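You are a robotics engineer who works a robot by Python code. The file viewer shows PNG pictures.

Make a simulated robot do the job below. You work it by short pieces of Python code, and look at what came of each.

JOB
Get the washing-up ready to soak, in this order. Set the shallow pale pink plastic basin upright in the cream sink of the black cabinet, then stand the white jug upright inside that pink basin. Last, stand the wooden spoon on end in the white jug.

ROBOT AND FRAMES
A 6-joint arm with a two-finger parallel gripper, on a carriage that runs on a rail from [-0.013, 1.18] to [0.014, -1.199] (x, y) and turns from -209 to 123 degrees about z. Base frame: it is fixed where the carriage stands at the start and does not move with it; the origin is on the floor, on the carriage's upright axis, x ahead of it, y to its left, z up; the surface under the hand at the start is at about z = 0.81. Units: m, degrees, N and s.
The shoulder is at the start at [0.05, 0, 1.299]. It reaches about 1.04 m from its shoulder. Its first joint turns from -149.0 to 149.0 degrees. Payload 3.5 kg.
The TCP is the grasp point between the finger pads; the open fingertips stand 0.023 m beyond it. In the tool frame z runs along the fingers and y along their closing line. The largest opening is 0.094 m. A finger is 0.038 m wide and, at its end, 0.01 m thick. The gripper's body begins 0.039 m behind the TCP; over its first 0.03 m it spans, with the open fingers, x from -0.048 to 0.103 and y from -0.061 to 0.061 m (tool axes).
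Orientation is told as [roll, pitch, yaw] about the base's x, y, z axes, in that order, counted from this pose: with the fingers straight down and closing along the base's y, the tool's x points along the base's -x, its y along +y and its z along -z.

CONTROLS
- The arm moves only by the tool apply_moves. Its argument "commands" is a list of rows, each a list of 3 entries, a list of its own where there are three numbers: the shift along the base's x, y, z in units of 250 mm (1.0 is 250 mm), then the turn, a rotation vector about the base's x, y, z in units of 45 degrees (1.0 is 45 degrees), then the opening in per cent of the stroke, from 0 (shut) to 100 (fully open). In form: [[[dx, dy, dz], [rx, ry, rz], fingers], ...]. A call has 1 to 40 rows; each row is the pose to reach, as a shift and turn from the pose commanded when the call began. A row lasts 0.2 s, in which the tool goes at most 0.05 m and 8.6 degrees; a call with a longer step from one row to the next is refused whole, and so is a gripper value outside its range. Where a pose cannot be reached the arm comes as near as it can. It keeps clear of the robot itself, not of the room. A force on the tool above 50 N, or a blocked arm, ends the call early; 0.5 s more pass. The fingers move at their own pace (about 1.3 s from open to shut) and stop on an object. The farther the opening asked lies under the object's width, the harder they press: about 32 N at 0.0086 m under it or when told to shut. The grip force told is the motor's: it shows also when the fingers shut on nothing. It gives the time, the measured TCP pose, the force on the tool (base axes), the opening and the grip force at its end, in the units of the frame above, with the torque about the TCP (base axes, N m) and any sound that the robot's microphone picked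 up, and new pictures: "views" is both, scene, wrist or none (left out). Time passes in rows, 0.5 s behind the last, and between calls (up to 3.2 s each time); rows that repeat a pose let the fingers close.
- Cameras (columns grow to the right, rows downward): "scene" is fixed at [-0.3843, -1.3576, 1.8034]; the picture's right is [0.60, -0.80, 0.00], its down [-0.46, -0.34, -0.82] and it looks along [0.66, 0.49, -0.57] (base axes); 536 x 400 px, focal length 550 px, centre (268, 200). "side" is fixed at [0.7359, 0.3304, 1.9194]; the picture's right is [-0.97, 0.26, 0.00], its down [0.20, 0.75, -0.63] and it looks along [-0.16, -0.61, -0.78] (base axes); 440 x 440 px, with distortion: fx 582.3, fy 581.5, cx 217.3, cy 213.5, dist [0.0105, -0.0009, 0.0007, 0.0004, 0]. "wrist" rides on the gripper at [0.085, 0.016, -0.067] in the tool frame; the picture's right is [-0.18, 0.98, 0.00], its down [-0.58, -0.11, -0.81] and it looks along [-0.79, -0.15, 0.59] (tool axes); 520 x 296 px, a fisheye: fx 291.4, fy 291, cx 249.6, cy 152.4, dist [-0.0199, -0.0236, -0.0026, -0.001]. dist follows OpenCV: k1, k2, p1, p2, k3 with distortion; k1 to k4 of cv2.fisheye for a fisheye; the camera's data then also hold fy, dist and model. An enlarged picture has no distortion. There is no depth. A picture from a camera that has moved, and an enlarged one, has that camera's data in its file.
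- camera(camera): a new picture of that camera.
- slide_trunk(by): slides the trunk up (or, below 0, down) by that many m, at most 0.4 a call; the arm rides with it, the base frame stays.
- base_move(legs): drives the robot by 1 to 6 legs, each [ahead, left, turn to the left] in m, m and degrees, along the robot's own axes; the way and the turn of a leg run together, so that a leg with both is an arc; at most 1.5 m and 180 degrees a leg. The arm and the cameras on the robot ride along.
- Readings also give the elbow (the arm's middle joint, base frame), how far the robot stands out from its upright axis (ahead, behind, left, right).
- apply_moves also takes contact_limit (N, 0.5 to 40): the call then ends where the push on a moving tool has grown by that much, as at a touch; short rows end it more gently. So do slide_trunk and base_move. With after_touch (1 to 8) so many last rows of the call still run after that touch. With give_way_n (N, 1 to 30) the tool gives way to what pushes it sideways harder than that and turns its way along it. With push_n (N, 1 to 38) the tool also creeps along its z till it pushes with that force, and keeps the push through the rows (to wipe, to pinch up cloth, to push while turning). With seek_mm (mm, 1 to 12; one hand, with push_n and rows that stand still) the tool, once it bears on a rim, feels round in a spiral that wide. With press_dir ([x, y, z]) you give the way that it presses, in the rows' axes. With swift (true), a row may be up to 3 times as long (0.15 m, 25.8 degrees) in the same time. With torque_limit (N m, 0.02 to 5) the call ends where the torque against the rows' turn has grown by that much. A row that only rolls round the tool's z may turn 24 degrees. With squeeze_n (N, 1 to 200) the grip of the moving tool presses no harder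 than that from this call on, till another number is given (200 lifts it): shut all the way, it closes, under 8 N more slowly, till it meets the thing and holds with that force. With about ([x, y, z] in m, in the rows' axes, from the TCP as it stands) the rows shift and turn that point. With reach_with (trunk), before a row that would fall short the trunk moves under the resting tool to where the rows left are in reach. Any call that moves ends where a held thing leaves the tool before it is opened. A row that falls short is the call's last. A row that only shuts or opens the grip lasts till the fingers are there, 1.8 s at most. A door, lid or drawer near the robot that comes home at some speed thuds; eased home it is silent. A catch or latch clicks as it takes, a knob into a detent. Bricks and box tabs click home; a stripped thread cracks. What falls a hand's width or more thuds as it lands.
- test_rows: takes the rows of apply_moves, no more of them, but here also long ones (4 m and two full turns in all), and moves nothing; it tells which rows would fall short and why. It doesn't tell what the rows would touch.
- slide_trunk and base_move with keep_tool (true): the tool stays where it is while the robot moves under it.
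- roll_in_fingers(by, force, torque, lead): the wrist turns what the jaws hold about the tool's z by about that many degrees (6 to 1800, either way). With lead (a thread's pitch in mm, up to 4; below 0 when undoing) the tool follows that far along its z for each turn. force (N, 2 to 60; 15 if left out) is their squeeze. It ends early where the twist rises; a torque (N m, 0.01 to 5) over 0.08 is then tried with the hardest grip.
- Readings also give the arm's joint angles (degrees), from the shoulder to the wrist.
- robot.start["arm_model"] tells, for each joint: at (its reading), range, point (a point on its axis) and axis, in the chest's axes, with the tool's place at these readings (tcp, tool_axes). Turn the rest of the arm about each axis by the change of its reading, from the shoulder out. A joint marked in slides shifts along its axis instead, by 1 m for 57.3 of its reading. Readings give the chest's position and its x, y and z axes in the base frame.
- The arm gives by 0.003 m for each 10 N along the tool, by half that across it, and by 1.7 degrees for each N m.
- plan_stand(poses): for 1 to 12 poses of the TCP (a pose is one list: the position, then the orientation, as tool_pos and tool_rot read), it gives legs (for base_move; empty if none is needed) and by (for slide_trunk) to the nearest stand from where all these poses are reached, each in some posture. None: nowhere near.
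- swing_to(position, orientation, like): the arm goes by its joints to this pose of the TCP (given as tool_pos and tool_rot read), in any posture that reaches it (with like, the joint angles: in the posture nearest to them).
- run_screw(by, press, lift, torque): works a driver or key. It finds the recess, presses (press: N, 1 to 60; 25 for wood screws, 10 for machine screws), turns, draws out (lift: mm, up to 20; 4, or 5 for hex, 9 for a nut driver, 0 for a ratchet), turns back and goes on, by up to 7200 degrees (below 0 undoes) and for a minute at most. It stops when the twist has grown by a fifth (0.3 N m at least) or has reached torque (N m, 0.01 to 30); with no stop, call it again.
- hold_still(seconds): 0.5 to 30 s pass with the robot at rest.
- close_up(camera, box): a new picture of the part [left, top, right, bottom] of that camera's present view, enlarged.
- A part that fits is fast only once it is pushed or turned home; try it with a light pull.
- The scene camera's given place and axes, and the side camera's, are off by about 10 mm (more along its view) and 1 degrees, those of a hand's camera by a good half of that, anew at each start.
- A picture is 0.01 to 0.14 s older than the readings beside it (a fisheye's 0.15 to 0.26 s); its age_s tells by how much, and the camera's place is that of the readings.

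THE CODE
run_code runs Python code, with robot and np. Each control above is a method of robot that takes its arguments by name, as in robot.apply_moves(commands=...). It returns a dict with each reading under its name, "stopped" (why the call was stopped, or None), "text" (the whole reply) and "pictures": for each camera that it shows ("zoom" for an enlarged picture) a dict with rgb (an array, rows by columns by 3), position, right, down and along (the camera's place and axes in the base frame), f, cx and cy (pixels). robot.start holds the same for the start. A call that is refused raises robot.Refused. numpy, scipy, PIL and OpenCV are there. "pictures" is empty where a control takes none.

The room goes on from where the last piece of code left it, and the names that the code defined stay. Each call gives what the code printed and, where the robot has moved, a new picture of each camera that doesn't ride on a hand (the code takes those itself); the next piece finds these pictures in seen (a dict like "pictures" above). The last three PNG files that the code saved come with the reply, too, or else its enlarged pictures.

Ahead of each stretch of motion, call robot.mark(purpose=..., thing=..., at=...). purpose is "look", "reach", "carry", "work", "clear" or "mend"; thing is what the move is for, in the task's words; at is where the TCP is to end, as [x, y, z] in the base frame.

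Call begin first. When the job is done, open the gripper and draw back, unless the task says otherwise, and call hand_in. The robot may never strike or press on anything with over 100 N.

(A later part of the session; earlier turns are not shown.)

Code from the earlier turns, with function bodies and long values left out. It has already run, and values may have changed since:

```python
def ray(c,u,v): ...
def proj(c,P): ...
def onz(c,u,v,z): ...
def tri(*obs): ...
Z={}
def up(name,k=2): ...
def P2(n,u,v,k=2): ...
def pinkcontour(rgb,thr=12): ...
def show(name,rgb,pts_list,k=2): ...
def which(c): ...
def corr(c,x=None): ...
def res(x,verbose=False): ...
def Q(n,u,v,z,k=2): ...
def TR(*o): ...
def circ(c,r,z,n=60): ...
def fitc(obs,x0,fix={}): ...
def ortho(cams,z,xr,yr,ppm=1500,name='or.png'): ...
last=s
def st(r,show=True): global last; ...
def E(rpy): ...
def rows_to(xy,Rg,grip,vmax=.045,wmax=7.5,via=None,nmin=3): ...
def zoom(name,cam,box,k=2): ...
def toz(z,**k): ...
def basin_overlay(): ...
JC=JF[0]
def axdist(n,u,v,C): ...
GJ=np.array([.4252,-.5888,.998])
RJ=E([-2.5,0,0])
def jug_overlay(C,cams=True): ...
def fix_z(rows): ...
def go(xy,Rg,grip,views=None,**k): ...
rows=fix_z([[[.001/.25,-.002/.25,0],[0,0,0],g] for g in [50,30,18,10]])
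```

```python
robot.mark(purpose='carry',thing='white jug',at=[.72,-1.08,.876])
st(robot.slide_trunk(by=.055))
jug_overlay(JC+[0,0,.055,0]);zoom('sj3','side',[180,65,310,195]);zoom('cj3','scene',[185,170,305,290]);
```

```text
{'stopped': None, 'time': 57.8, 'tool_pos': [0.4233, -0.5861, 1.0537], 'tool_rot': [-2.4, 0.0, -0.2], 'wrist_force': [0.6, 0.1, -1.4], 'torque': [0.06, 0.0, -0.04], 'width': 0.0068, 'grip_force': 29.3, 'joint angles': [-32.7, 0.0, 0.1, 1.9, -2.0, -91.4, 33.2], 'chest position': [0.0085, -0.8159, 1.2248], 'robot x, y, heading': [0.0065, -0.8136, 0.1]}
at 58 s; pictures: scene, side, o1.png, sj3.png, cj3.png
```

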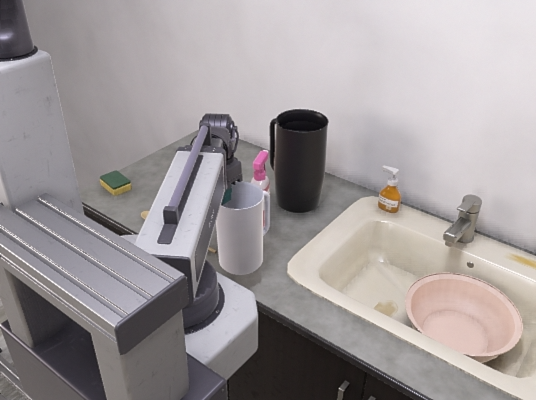

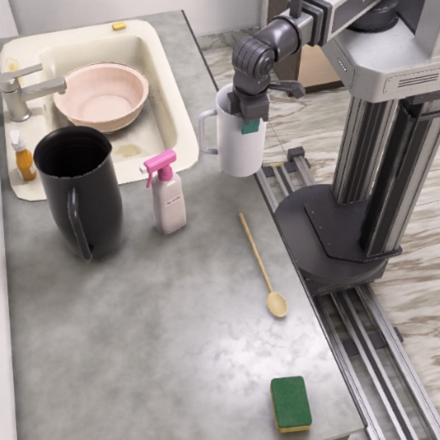

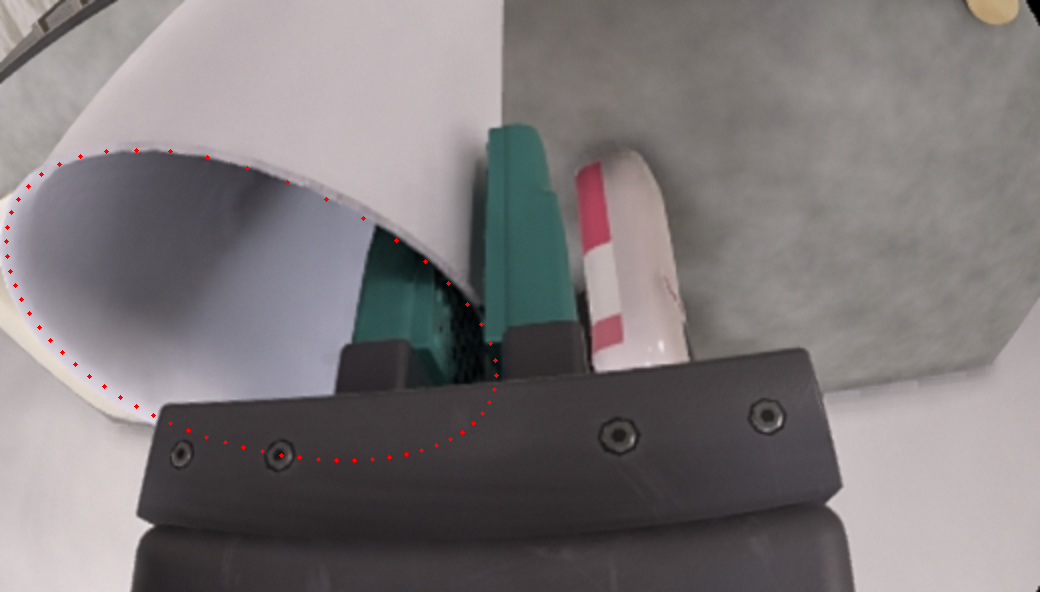

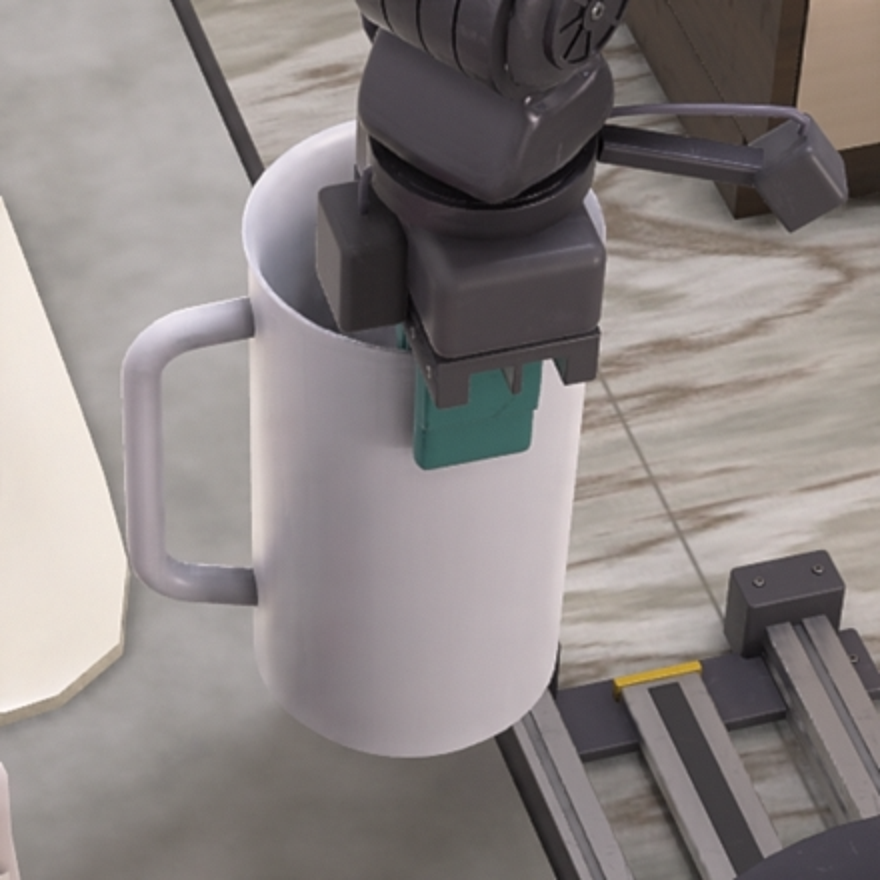

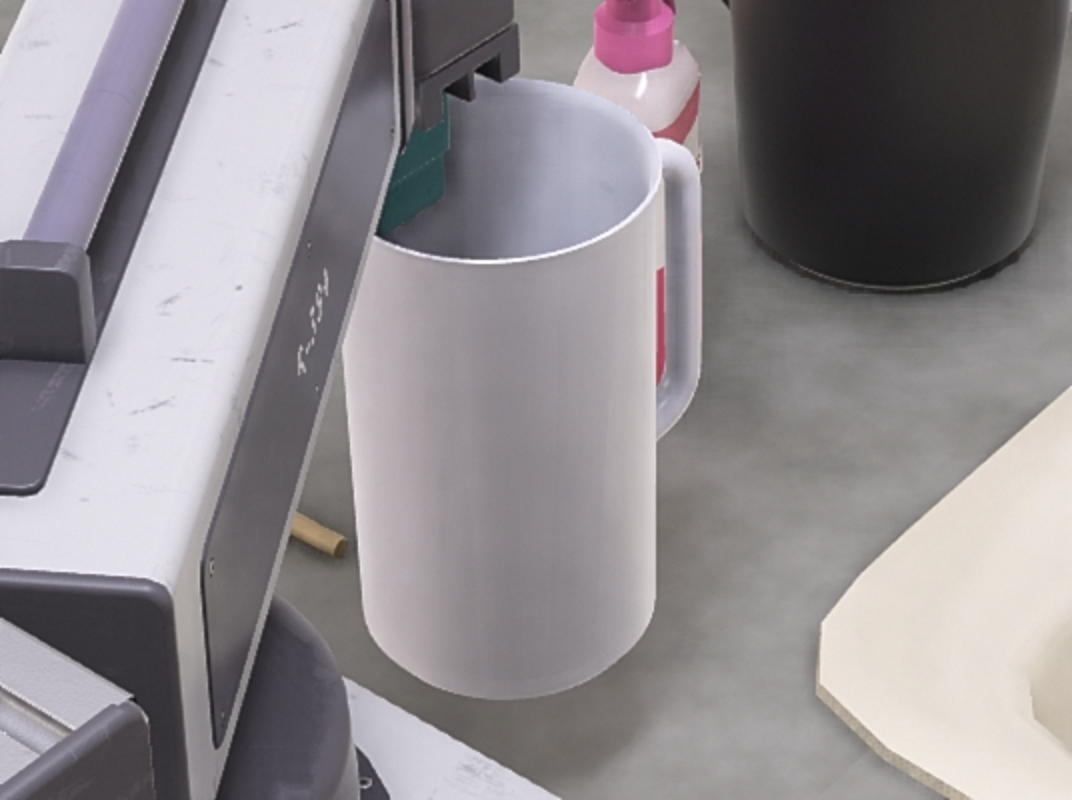

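```python
top=fitc([P2('sj3',*p) for p in [(243,225),(270,165),(350,121),(280,305),(390,351),(605,220)]]+[P2('cj3',*p) for p in [(530,79),(620,107),(664,170),(610,235),(480,264),(380,238)]],[.42,-.643,1.07,.0597],{3:.06})
bot=fitc([P2('sj3',*p) for p in [(290,712),(350,747),(420,757),(480,742),(530,708)]]+[P2('cj3',*p) for p in [(385,652),(440,688),(505,699),(580,683),(635,645)]],[.42,-.643,.867,.053],{3:.0527})
print(top,bot)
OFFJ=bot[0][:3]-np.array(last['tool_pos']);print(OFFJ)
assert np.linalg.norm(top[0][:2]-bot[0][:2])<.008
Rz=E([0,0,-25]);Rg=Rz*E(last['tool_rot'])
tgt=np.array([.717,-1.1355])-Rz.apply(OFFJ)[:2];print(tgt)
robot.mark(purpose='carry',thing='white jug',at=[tgt[0],tgt[1],.876])
go(tgt,Rg,0,vmax=.042,via=(.545,-.90))
toz(.900)
zoom('b1','scene',[360,170,536,380]);zoom('b2','side',[20,0,180,160]);
```

```text
(array([ 0.4237, -0.6413,  1.0714,  0.06  ]), np.float64(0.002315051345985905)) (array([ 0.4234, -0.6447,  0.8698,  0.0527]), np.float64(0.0010589326427128537))
[ 0.0001 -0.0586 -0.1839]
[ 0.7417 -1.0824]
dz window [-0.0015 -0.001  -0.0005 -0.    ]
{'stopped': None, 'time': 62.9, 'tool_pos': [0.7437, -1.0825, 1.0531], 'tool_rot': [-2.3, 0.3, -24.8], 'wrist_force': [0.3, -0.2, -1.1], 'torque': [0.09, 0.01, 0.02], 'width': 0.0068, 'grip_force': 28.8, 'joint angles': [21.1, 0.0, 9.0, 10.2, -2.3, -90.4, 4.0], 'chest position': [0.0086, -0.816, 1.2248], 'robot x, y, heading': [0.0065, -0.8136, 0.1]}
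  >> ["joints allow a turn about the tool's z of: [160.0, -170.0]"]
{'stopped': None, 'time': 65.2, 'tool_pos': [0.7442, -1.0821, 0.9012], 'tool_rot': [-2.3, 0.3, -24.8], 'wrist_force': [-0.5, 0.2, -2.6], 'torque': [0.05, -0.02, -0.02], 'width': 0.0068, 'grip_force': 28.8, 'joint angles': [21.1, 0.0, 9.0, 10.2, -2.3, -90.4, 4.1], 'chest position': [0.009, -0.8167, 1.0729], 'robot x, y, heading': [0.0065, -0.8136, 0.1]}
at 65 s; pictures: scene, side, b1.png, b2.png
```

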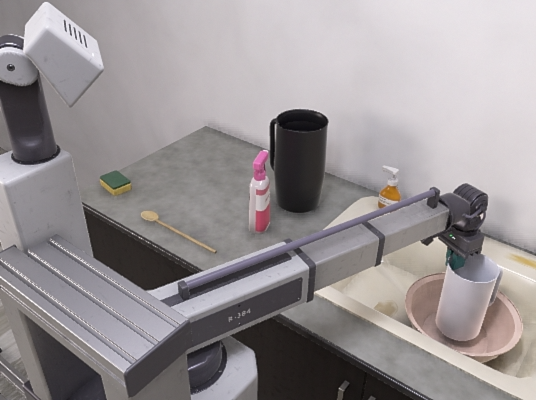

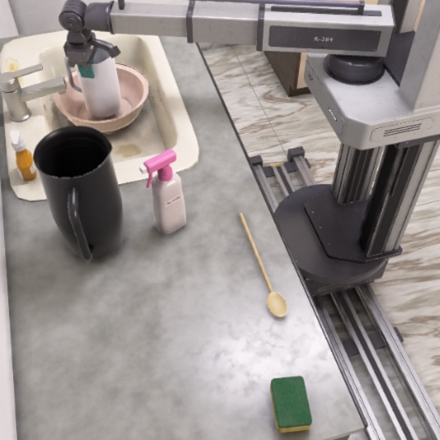

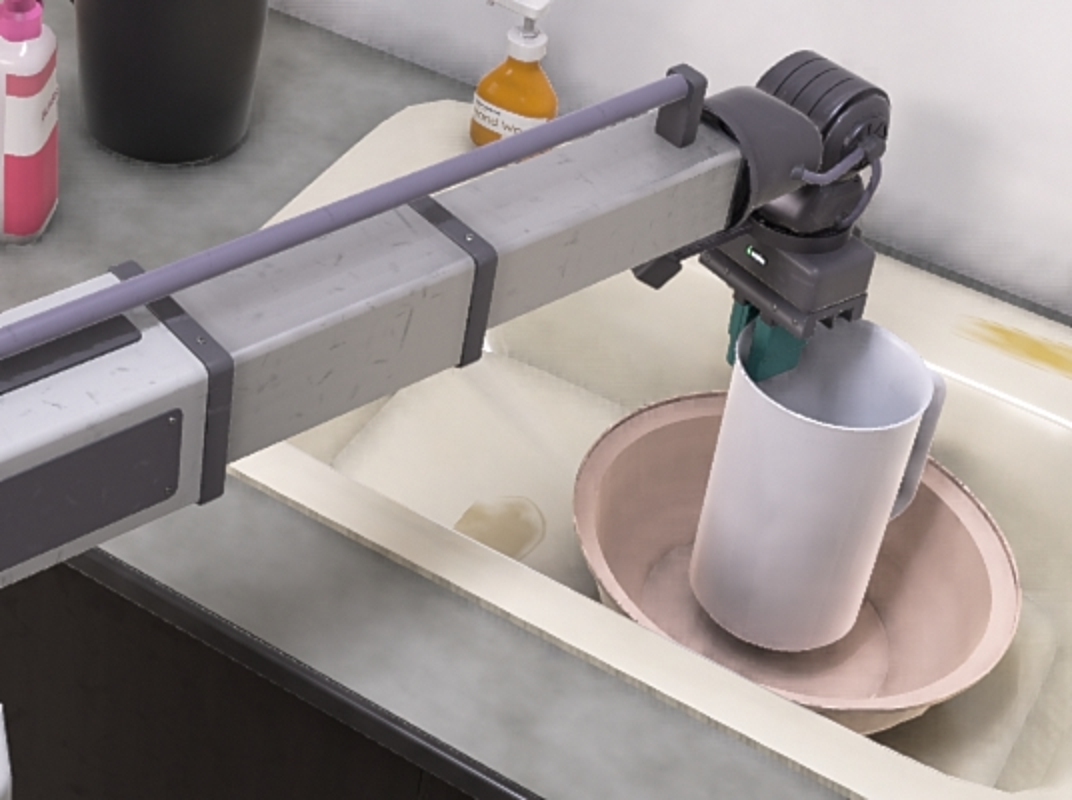

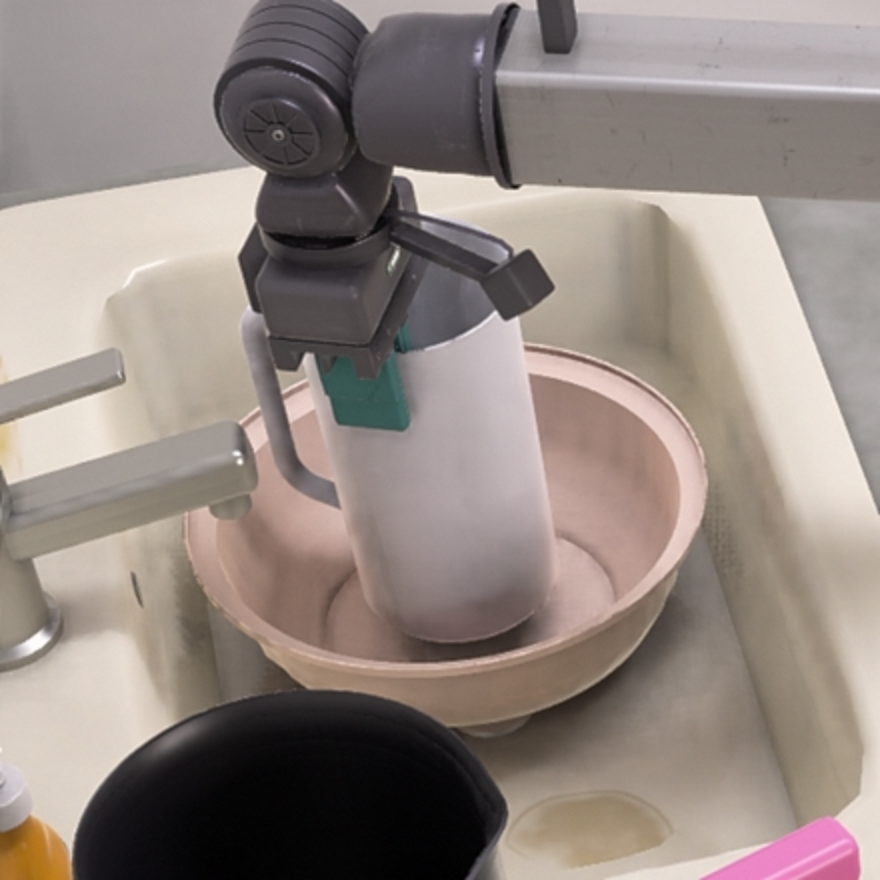

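```python
toz(.868,contact_limit=2)
zoom('b1','scene',[360,170,536,380]);zoom('b2','side',[20,0,180,160]);
```

```text
{'stopped': 'the force on the tool changed by as much as was asked; the commanded pose is now the measured one', 'time': 67.4, 'tool_pos': [0.7424, -1.0823, 0.8764], 'tool_rot': [-2.4, 0.3, -24.9], 'wrist_force': [-1.0, -0.5, -1.7], 'torque': [0.07, -0.01, 0.02], 'width': 0.0068, 'grip_force': 28.4, 'joint angles': [21.1, 0.0, 9.0, 10.2, -2.4, -90.4, 4.1], 'chest position': [0.0088, -0.8154, 1.0482], 'robot x, y, heading': [0.0065, -0.8136, 0.1]}
  >> ['stopped: the force on the tool changed by as much as was asked; the commanded pose is now the measured one']
at 67 s; pictures: scene, side, b1.png, b2.png
```

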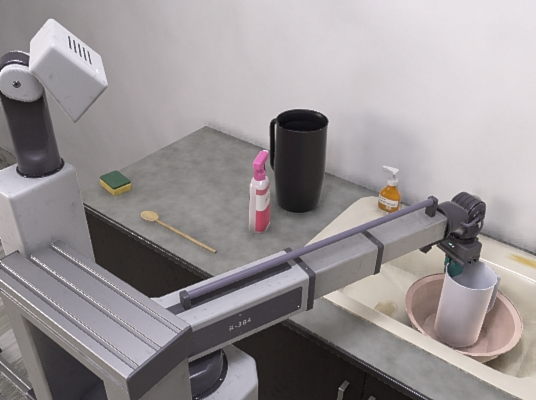

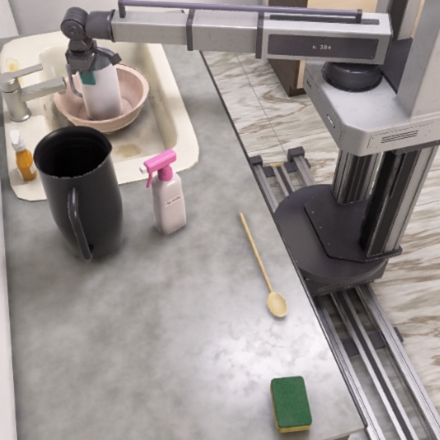

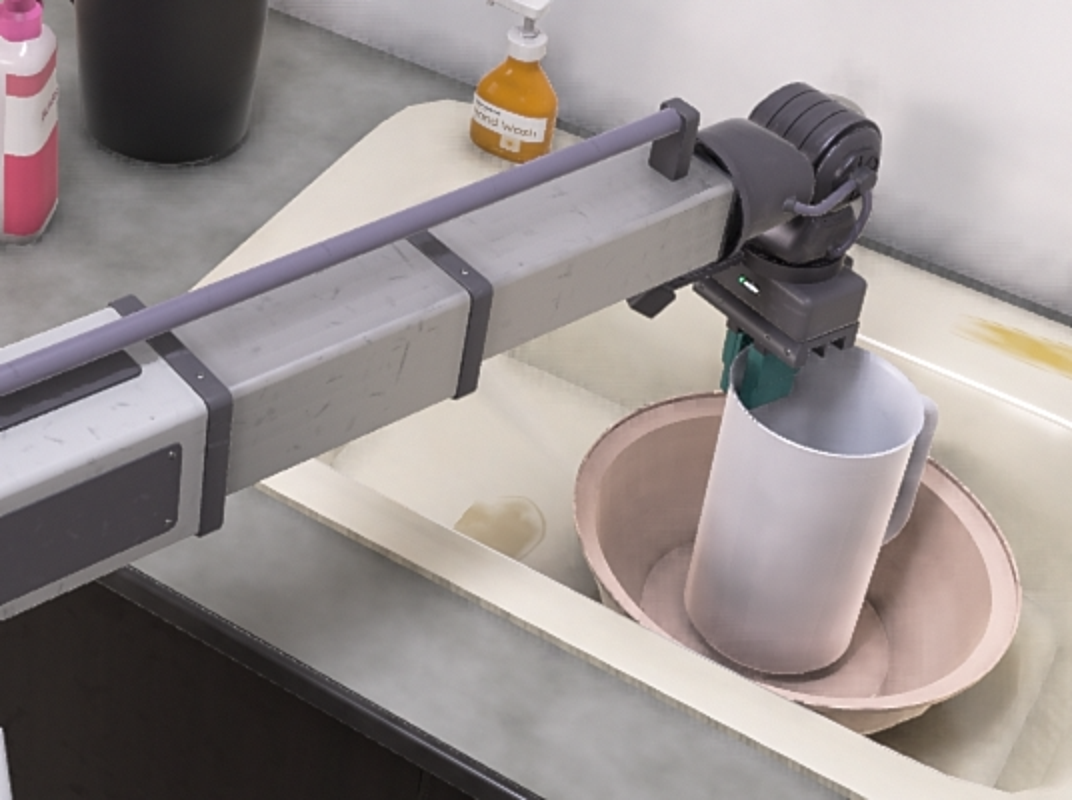

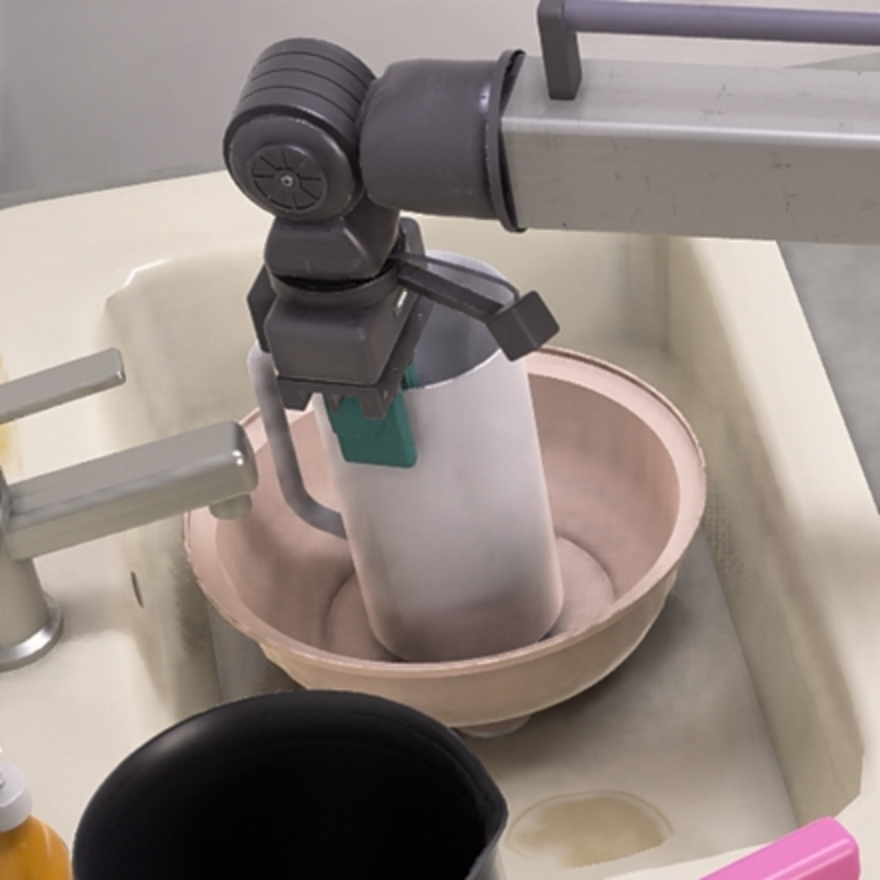

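```python
r=st(robot.hold_still(seconds=.5))
mf=r.get('mean force',r['wrist_force']);print(mf)
if mf[2]<-.8:
    st(robot.slide_trunk(by=-.005,contact_limit=3))
zoom('b1','scene',[400,240,536,370]);
```

```text
{'stopped': None, 'time': 67.9, 'tool_pos': [0.7428, -1.0822, 0.8762], 'tool_rot': [-2.4, 0.4, -24.9], 'wrist_force': [0.1, -0.4, -2.3], 'torque': [0.07, -0.01, 0.03], 'width': 0.0068, 'grip_force': 28.9, 'joint angles': [21.1, 0.0, 9.0, 10.2, -2.3, -90.4, 4.0], 'chest position': [0.0102, -0.8176, 1.0485], 'robot x, y, heading': [0.0065, -0.8136, 0.1]}
  >> ['mean force: [0.04, -0.12, -1.3]']
[0.04, -0.12, -1.3]
{'stopped': 'the force on the tool changed by as much as was asked; the commanded pose is now the measured one', 'time': 68.9, 'tool_pos': [0.7423, -1.082, 0.8762], 'tool_rot': [-2.4, 0.3, -24.9], 'wrist_force': [-0.1, -0.2, -0.7], 'torque': [0.1, -0.01, 0.01], 'width': 0.0068, 'grip_force': 28.9, 'joint angles': [21.1, 0.0, 9.0, 10.2, -2.3, -90.4, 4.0], 'chest position': [0.0091, -0.815, 1.0497], 'robot x, y, heading': [0.0065, -0.8136, 0.1]}
  >> ['stopped: the force on the tool changed by as much as was asked; the commanded pose is now the measured one']
at 69 s; pictures: scene, side, b1.png
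```

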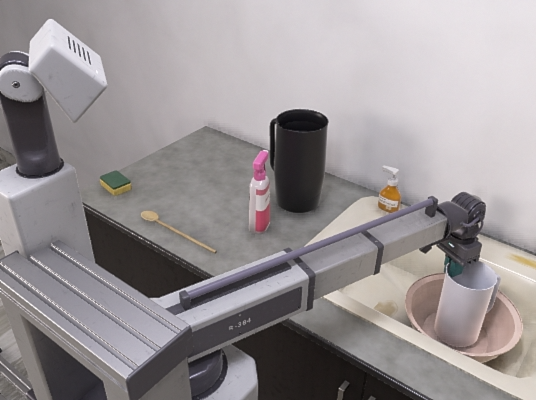

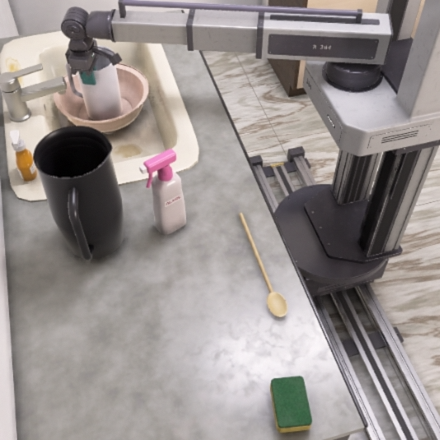

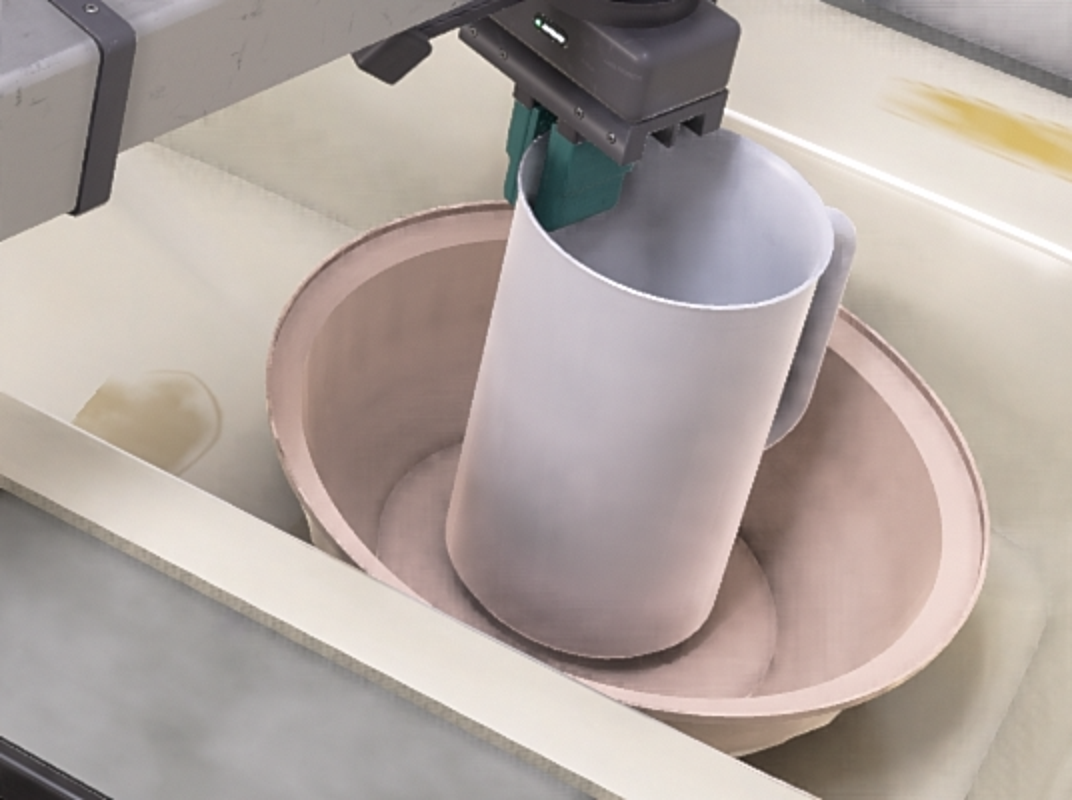

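```python
p=last['tool_pos']
robot.mark(purpose='clear',thing='white jug',at=[p[0],p[1],.965])
st(robot.apply_moves(commands=[[[0,0,0],[0,0,0],48]]))
assert last['width']>.04
toz(.965)
zoom('b1','scene',[400,240,536,370]);zoom('b2','side',[40,20,160,140]);zoom('f2','side',[190,140,380,330]);
for p in [(652,8),(700,7),(850,8),(950,20),(1005,32)]: print(Q('wsp',*p,.815))
```

```text
{'stopped': None, 'time': 70.4, 'tool_pos': [0.7426, -1.0814, 0.8764], 'tool_rot': [-2.4, 0.3, -24.9], 'wrist_force': [-0.2, 0.9, 0.4], 'torque': [-0.03, 0.01, 0.04], 'width': 0.0447, 'grip_force': 0.0, 'joint angles': [21.1, 0.0, 9.0, 10.2, -2.3, -90.4, 4.0], 'chest position': [0.009, -0.8158, 1.0477], 'robot x, y, heading': [0.0065, -0.8136, 0.1]}
  >> ['mean force: [0.31, 0.08, 0.13]', "joints allow a turn about the tool's z of: [160.0, -170.0]"]
{'stopped': None, 'time': 72.0, 'tool_pos': [0.7432, -1.0834, 0.9635], 'tool_rot': [-2.4, 0.3, -24.9], 'wrist_force': [-0.2, 0.1, -0.1], 'torque': [0.0, -0.01, -0.04], 'width': 0.0447, 'grip_force': 0.0, 'joint angles': [21.1, 0.0, 9.0, 10.2, -2.3, -90.4, 4.0], 'chest position': [0.0099, -0.8155, 1.1362], 'robot x, y, heading': [0.0065, -0.8136, 0.1]}
[ 0.456  -0.5236  0.815 ]
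[ 0.4566 -0.5     0.815 ]
[ 0.4548 -0.4176  0.815 ]
[ 0.4536 -0.3462  0.815 ]
[ 0.4528 -0.2944  0.815 ]
at 72 s; pictures: scene, side, b1.png, b2.png, f2.png
```

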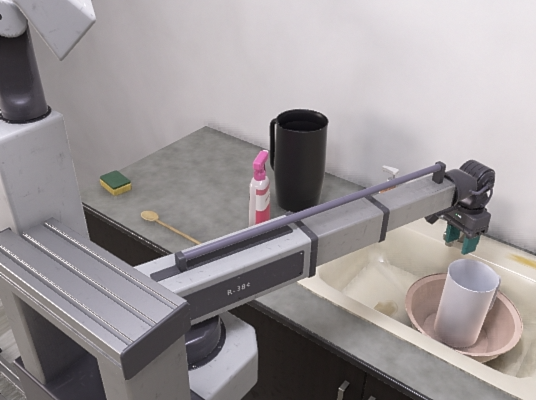

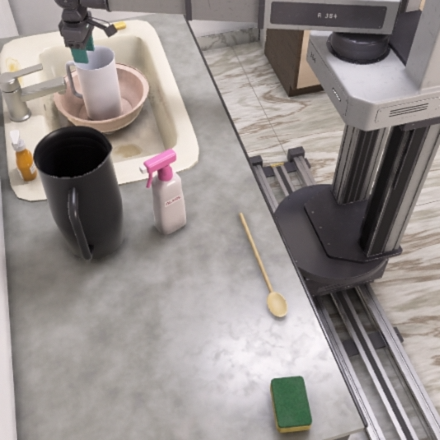

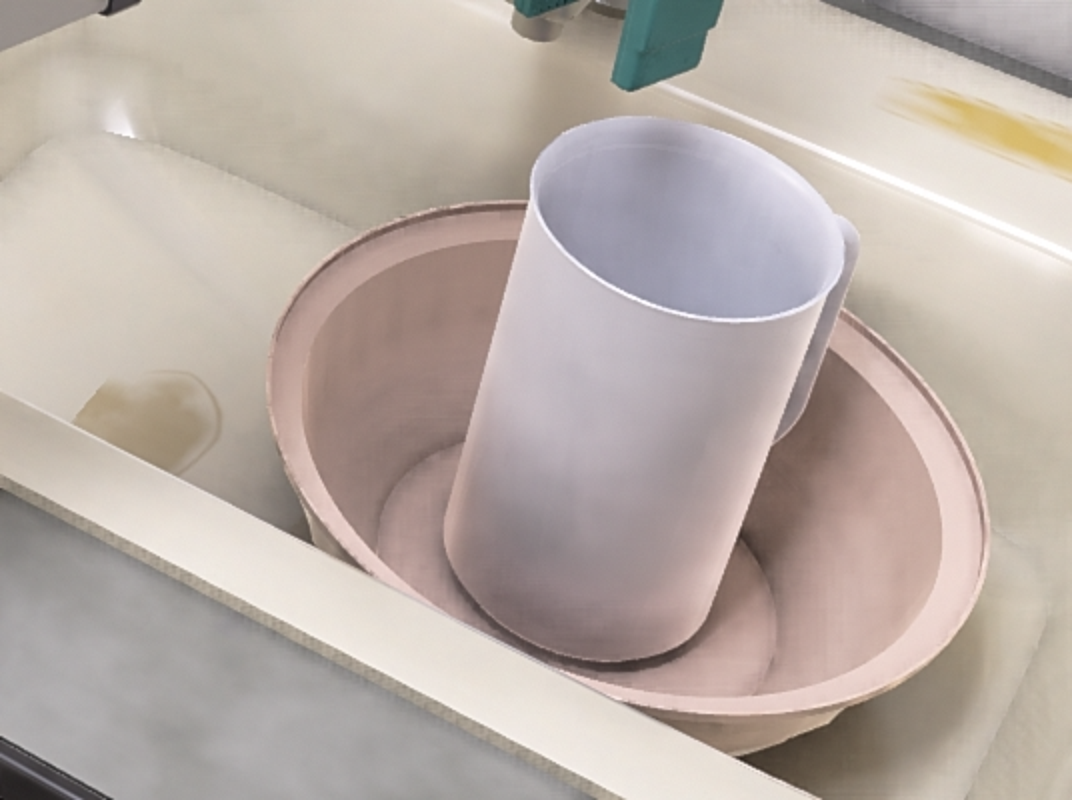

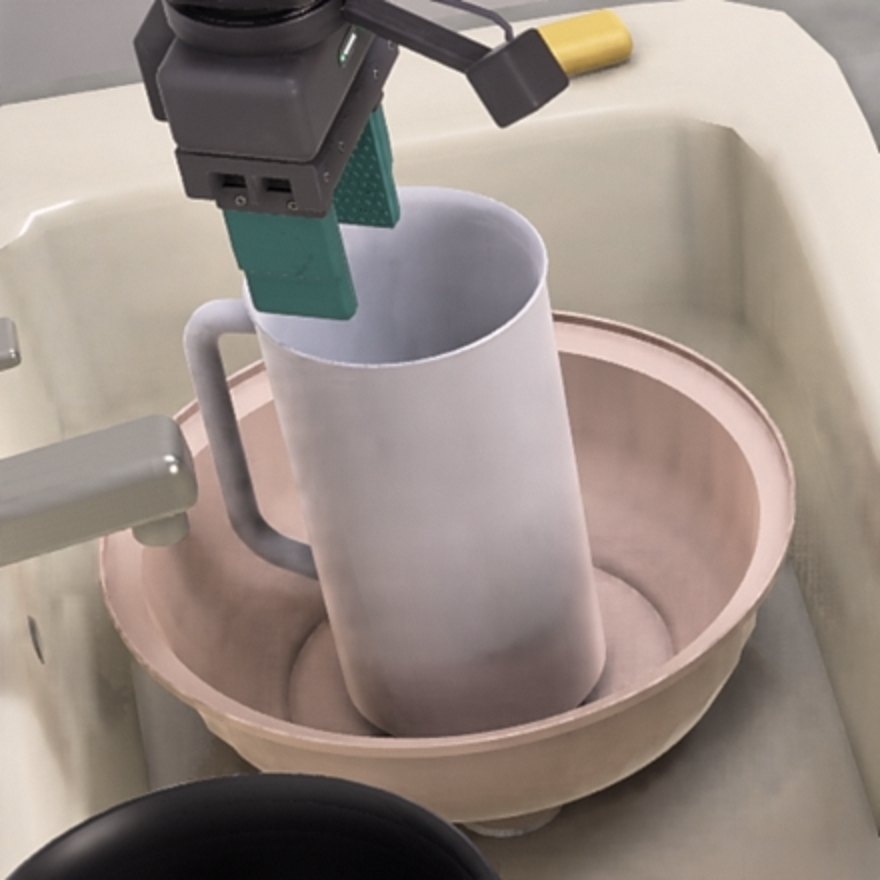

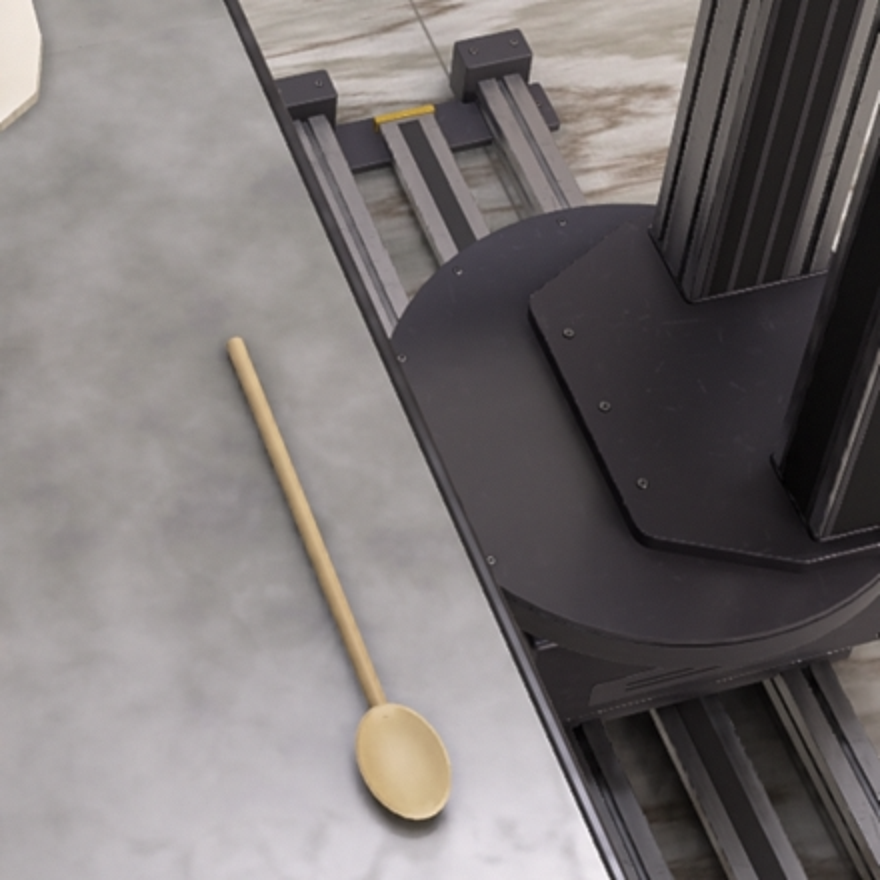

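```python
JT=fitc([P2('b1',*p) for p in [(529,190),(560,136),(635,115),(760,155),(843,250),(810,303),(735,322),(610,286)]]+[P2('b2',*p) for p in [(425,186),(510,208),(548,265),(500,330),(380,367),(290,348)]],[.716,-1.138,.89,.06]);print('jug top',JT)
JB=fitc([P2('b1',*p) for p in [(455,575),(490,615),(550,650),(610,661),(660,654),(695,632)]],[.716,-1.138,.69,.0527],{2:JT[0][2]-.203,3:.0527});print('jug bottom',JB)
GS=np.array([.4558,-.498,.8345]);RS=E([0,0,90.7])
robot.mark(purpose='reach',thing='wooden spoon',at=GS.tolist())
go(GS[:2],RS,45,vmax=.045,wmax=8,via=(.46,-.79))
toz(.862)
w=robot.camera(camera='wrist')['pictures']['wrist'];Z['ws']=w
show('o1.png',w['rgb'],[proj(corr(w),np.linspace([.4559,-.5245,.815],[.4528,-.2944,.815],24))])
zoom('f2','side',[180,150,310,330]);zoom('f3','scene',[130,180,260,280]);
```

```text
jug top (array([ 0.7182, -1.1353,  0.893 ,  0.0588]), np.float64(0.0028041080546928193))
jug bottom (array([ 0.7197, -1.1337,  0.69  ,  0.0527]), np.float64(0.0013010048372288432))
dz window [-0.0015 -0.001  -0.0005 -0.    ]
{'stopped': None, 'time': 77.2, 'tool_pos': [0.4566, -0.4976, 0.964], 'tool_rot': [-0.1, -0.2, 90.7], 'wrist_force': [-0.6, -0.3, -0.9], 'torque': [0.0, -0.01, -0.01], 'width': 0.0418, 'grip_force': 0.1, 'joint angles': [-38.3, 0.0, 2.6, 3.5, 0.1, -89.8, -52.0], 'chest position': [0.0098, -0.8155, 1.1363], 'robot x, y, heading': [0.0065, -0.8136, 0.1]}
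  >> ["joints allow a turn about the tool's z of: [220.0, -120.0]"]
{'stopped': None, 'time': 78.8, 'tool_pos': [0.4556, -0.4984, 0.8623], 'tool_rot': [-0.1, -0.2, 90.7], 'wrist_force': [0.2, 0.5, -0.5], 'torque': [-0.01, 0.01, 0.03], 'width': 0.0418, 'grip_force': 0.0, 'joint angles': [-38.3, 0.0, 2.6, 3.5, 0.1, -89.8, -52.0], 'chest position': [0.0104, -0.8162, 1.0341], 'robot x, y, heading': [0.0065, -0.8136, 0.1]}
at 79 s; pictures: scene, side, o1.png, f2.png, f3.png
```

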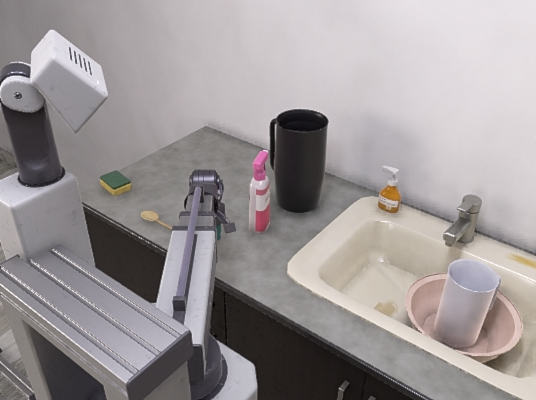

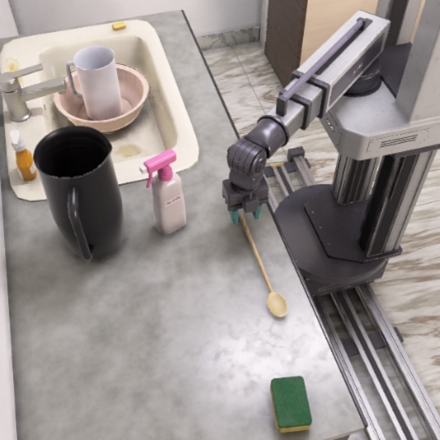

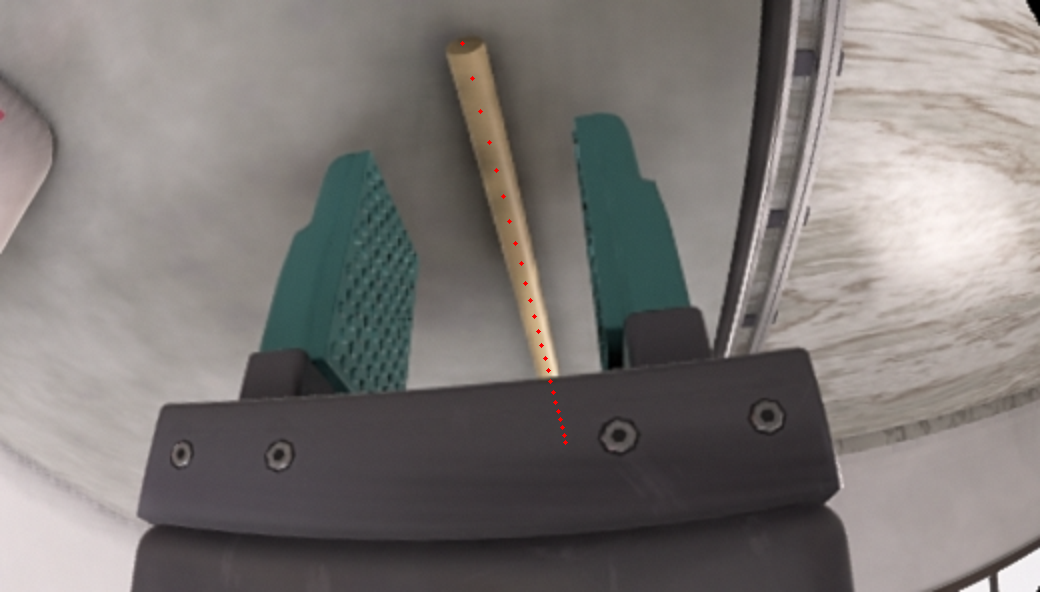

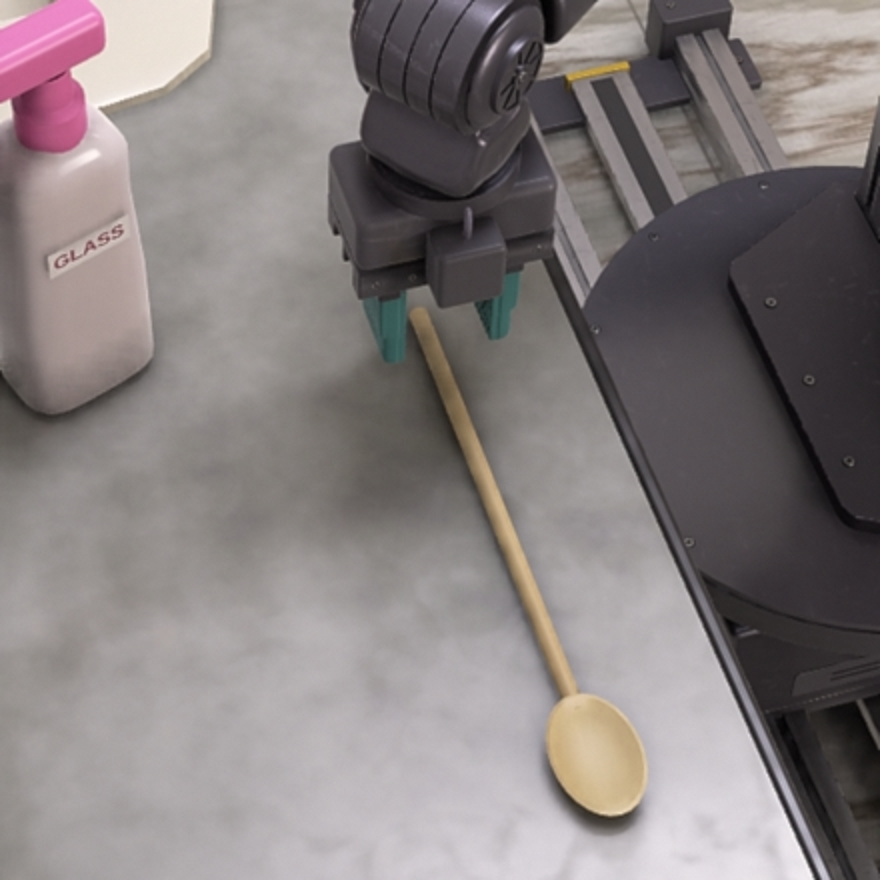

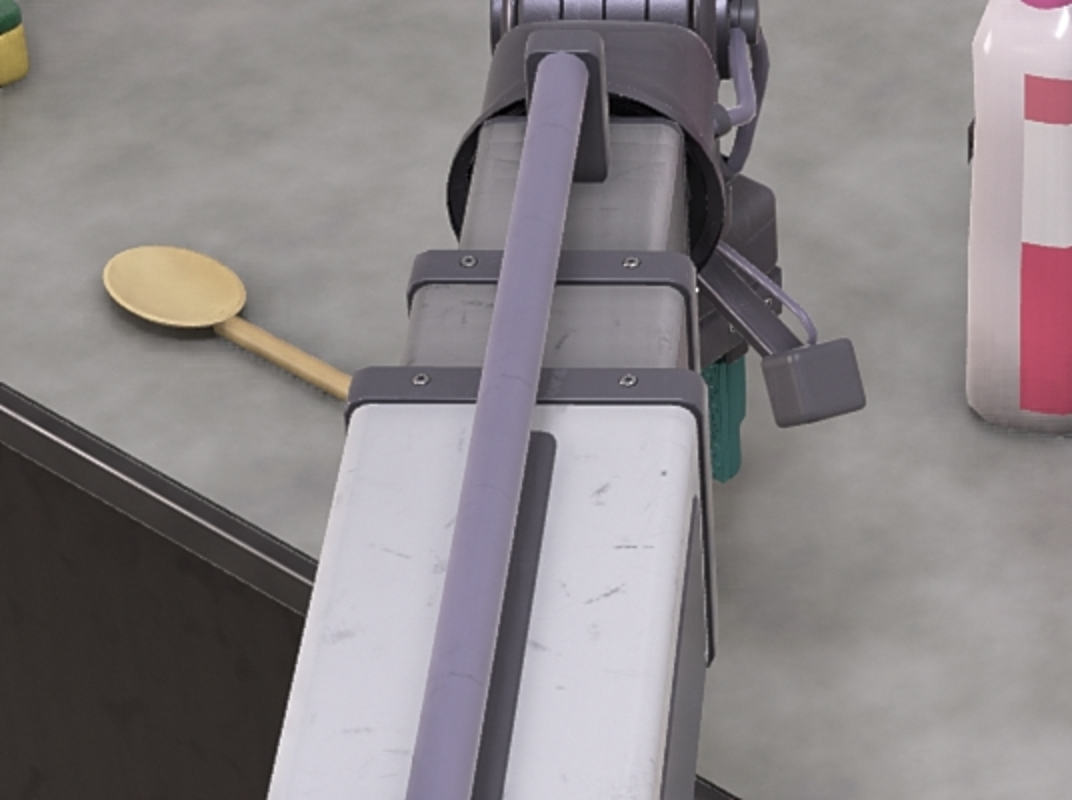

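```python
print(TR(P2('ws',466,46),P2('wsp',651,8),P2('b',153,223,1),P2('i',494,820)))
toz(.8335,contact_limit=3)
w=robot.camera(camera='wrist')['pictures']['wrist'];Z['ws2']=w
show('o1.png',w['rgb'],[proj(corr(w),np.linspace([.4559,-.5245,.815],[.4528,-.2944,.815],24))])
```

```text
(array([ 0.4557, -0.5241,  0.8153]), [0.0006127705507829166, 0.00019266414022299993, 0.0002844454191474556, 0.00022827740600923574])
{'stopped': None, 'time': 81.2, 'tool_pos': [0.4546, -0.4986, 0.8324], 'tool_rot': [-0.1, -0.2, 90.7], 'wrist_force': [0.0, 0.5, -0.2], 'torque': [0.02, 0.01, -0.03], 'width': 0.0418, 'grip_force': 0.0, 'joint angles': [-38.3, 0.0, 2.6, 3.5, 0.1, -89.8, -52.0], 'chest position': [0.0089, -0.8154, 1.0057], 'robot x, y, heading': [0.0065, -0.8136, 0.1]}
at 81 s; pictures: scene, side, o1.png
```

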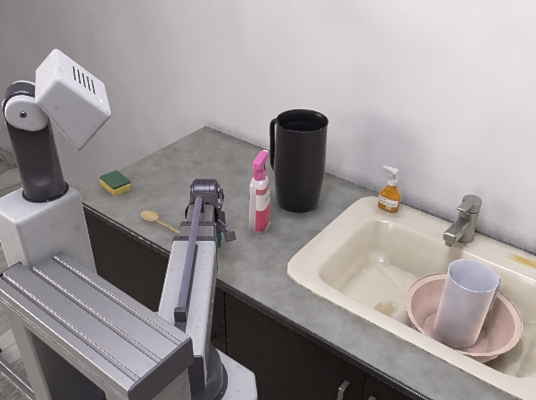

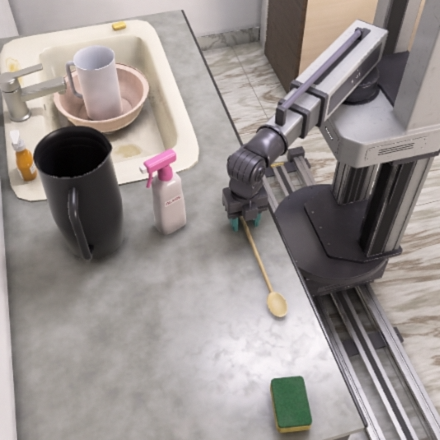

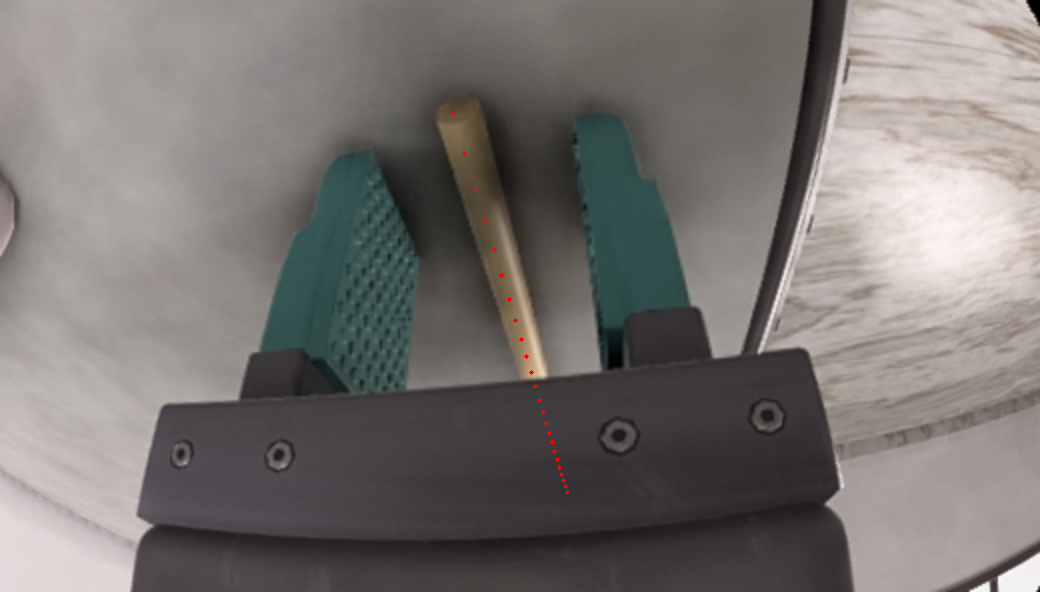

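```python
st(robot.apply_moves(commands=[[[0,0,0],[0,0,0],0]],squeeze_n=24,views='wrist'))
show('o1.png',last['pictures']['wrist']['rgb'],[])
assert .004<last['width']<.013
robot.mark(purpose='carry',thing='wooden spoon',at=[.718,-1.172,.957])
st(robot.slide_trunk(by=.242))
w=robot.camera(camera='wrist')['pictures']['wrist'];Z['ws3']=w
zoom('f2','side',[190,80,340,300]);zoom('f3','scene',[110,100,250,220]);
```

```text
{'stopped': None, 'time': 82.8, 'tool_pos': [0.4546, -0.4987, 0.8325], 'tool_rot': [-0.1, -0.2, 90.7], 'wrist_force': [-0.5, -0.9, 0.8], 'torque': [-0.02, 0.01, 0.0], 'width': 0.0075, 'grip_force': 25.5, 'joint angles': [-38.3, 0.0, 2.6, 3.5, 0.1, -89.8, -52.0], 'chest position': [0.0089, -0.8155, 1.0058], 'robot x, y, heading': [0.0065, -0.8136, 0.1]}
  >> ['mean force: [-0.02, 0.18, -0.06]', "joints allow a turn about the tool's z of: [220.0, -120.0]"]
{'stopped': None, 'time': 86.1, 'tool_pos': [0.4558, -0.4979, 1.0747], 'tool_rot': [-0.1, -0.1, 90.7], 'wrist_force': [0.8, 0.8, -0.7], 'torque': [-0.07, 0.01, -0.04], 'width': 0.0075, 'grip_force': 25.9, 'joint angles': [-38.3, 0.0, 2.6, 3.5, 0.1, -89.9, -52.0], 'chest position': [0.0092, -0.8161, 1.247], 'robot x, y, heading': [0.0065, -0.8136, 0.1]}
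at 86 s; pictures: scene, side, o1.png, f2.png, f3.png
```

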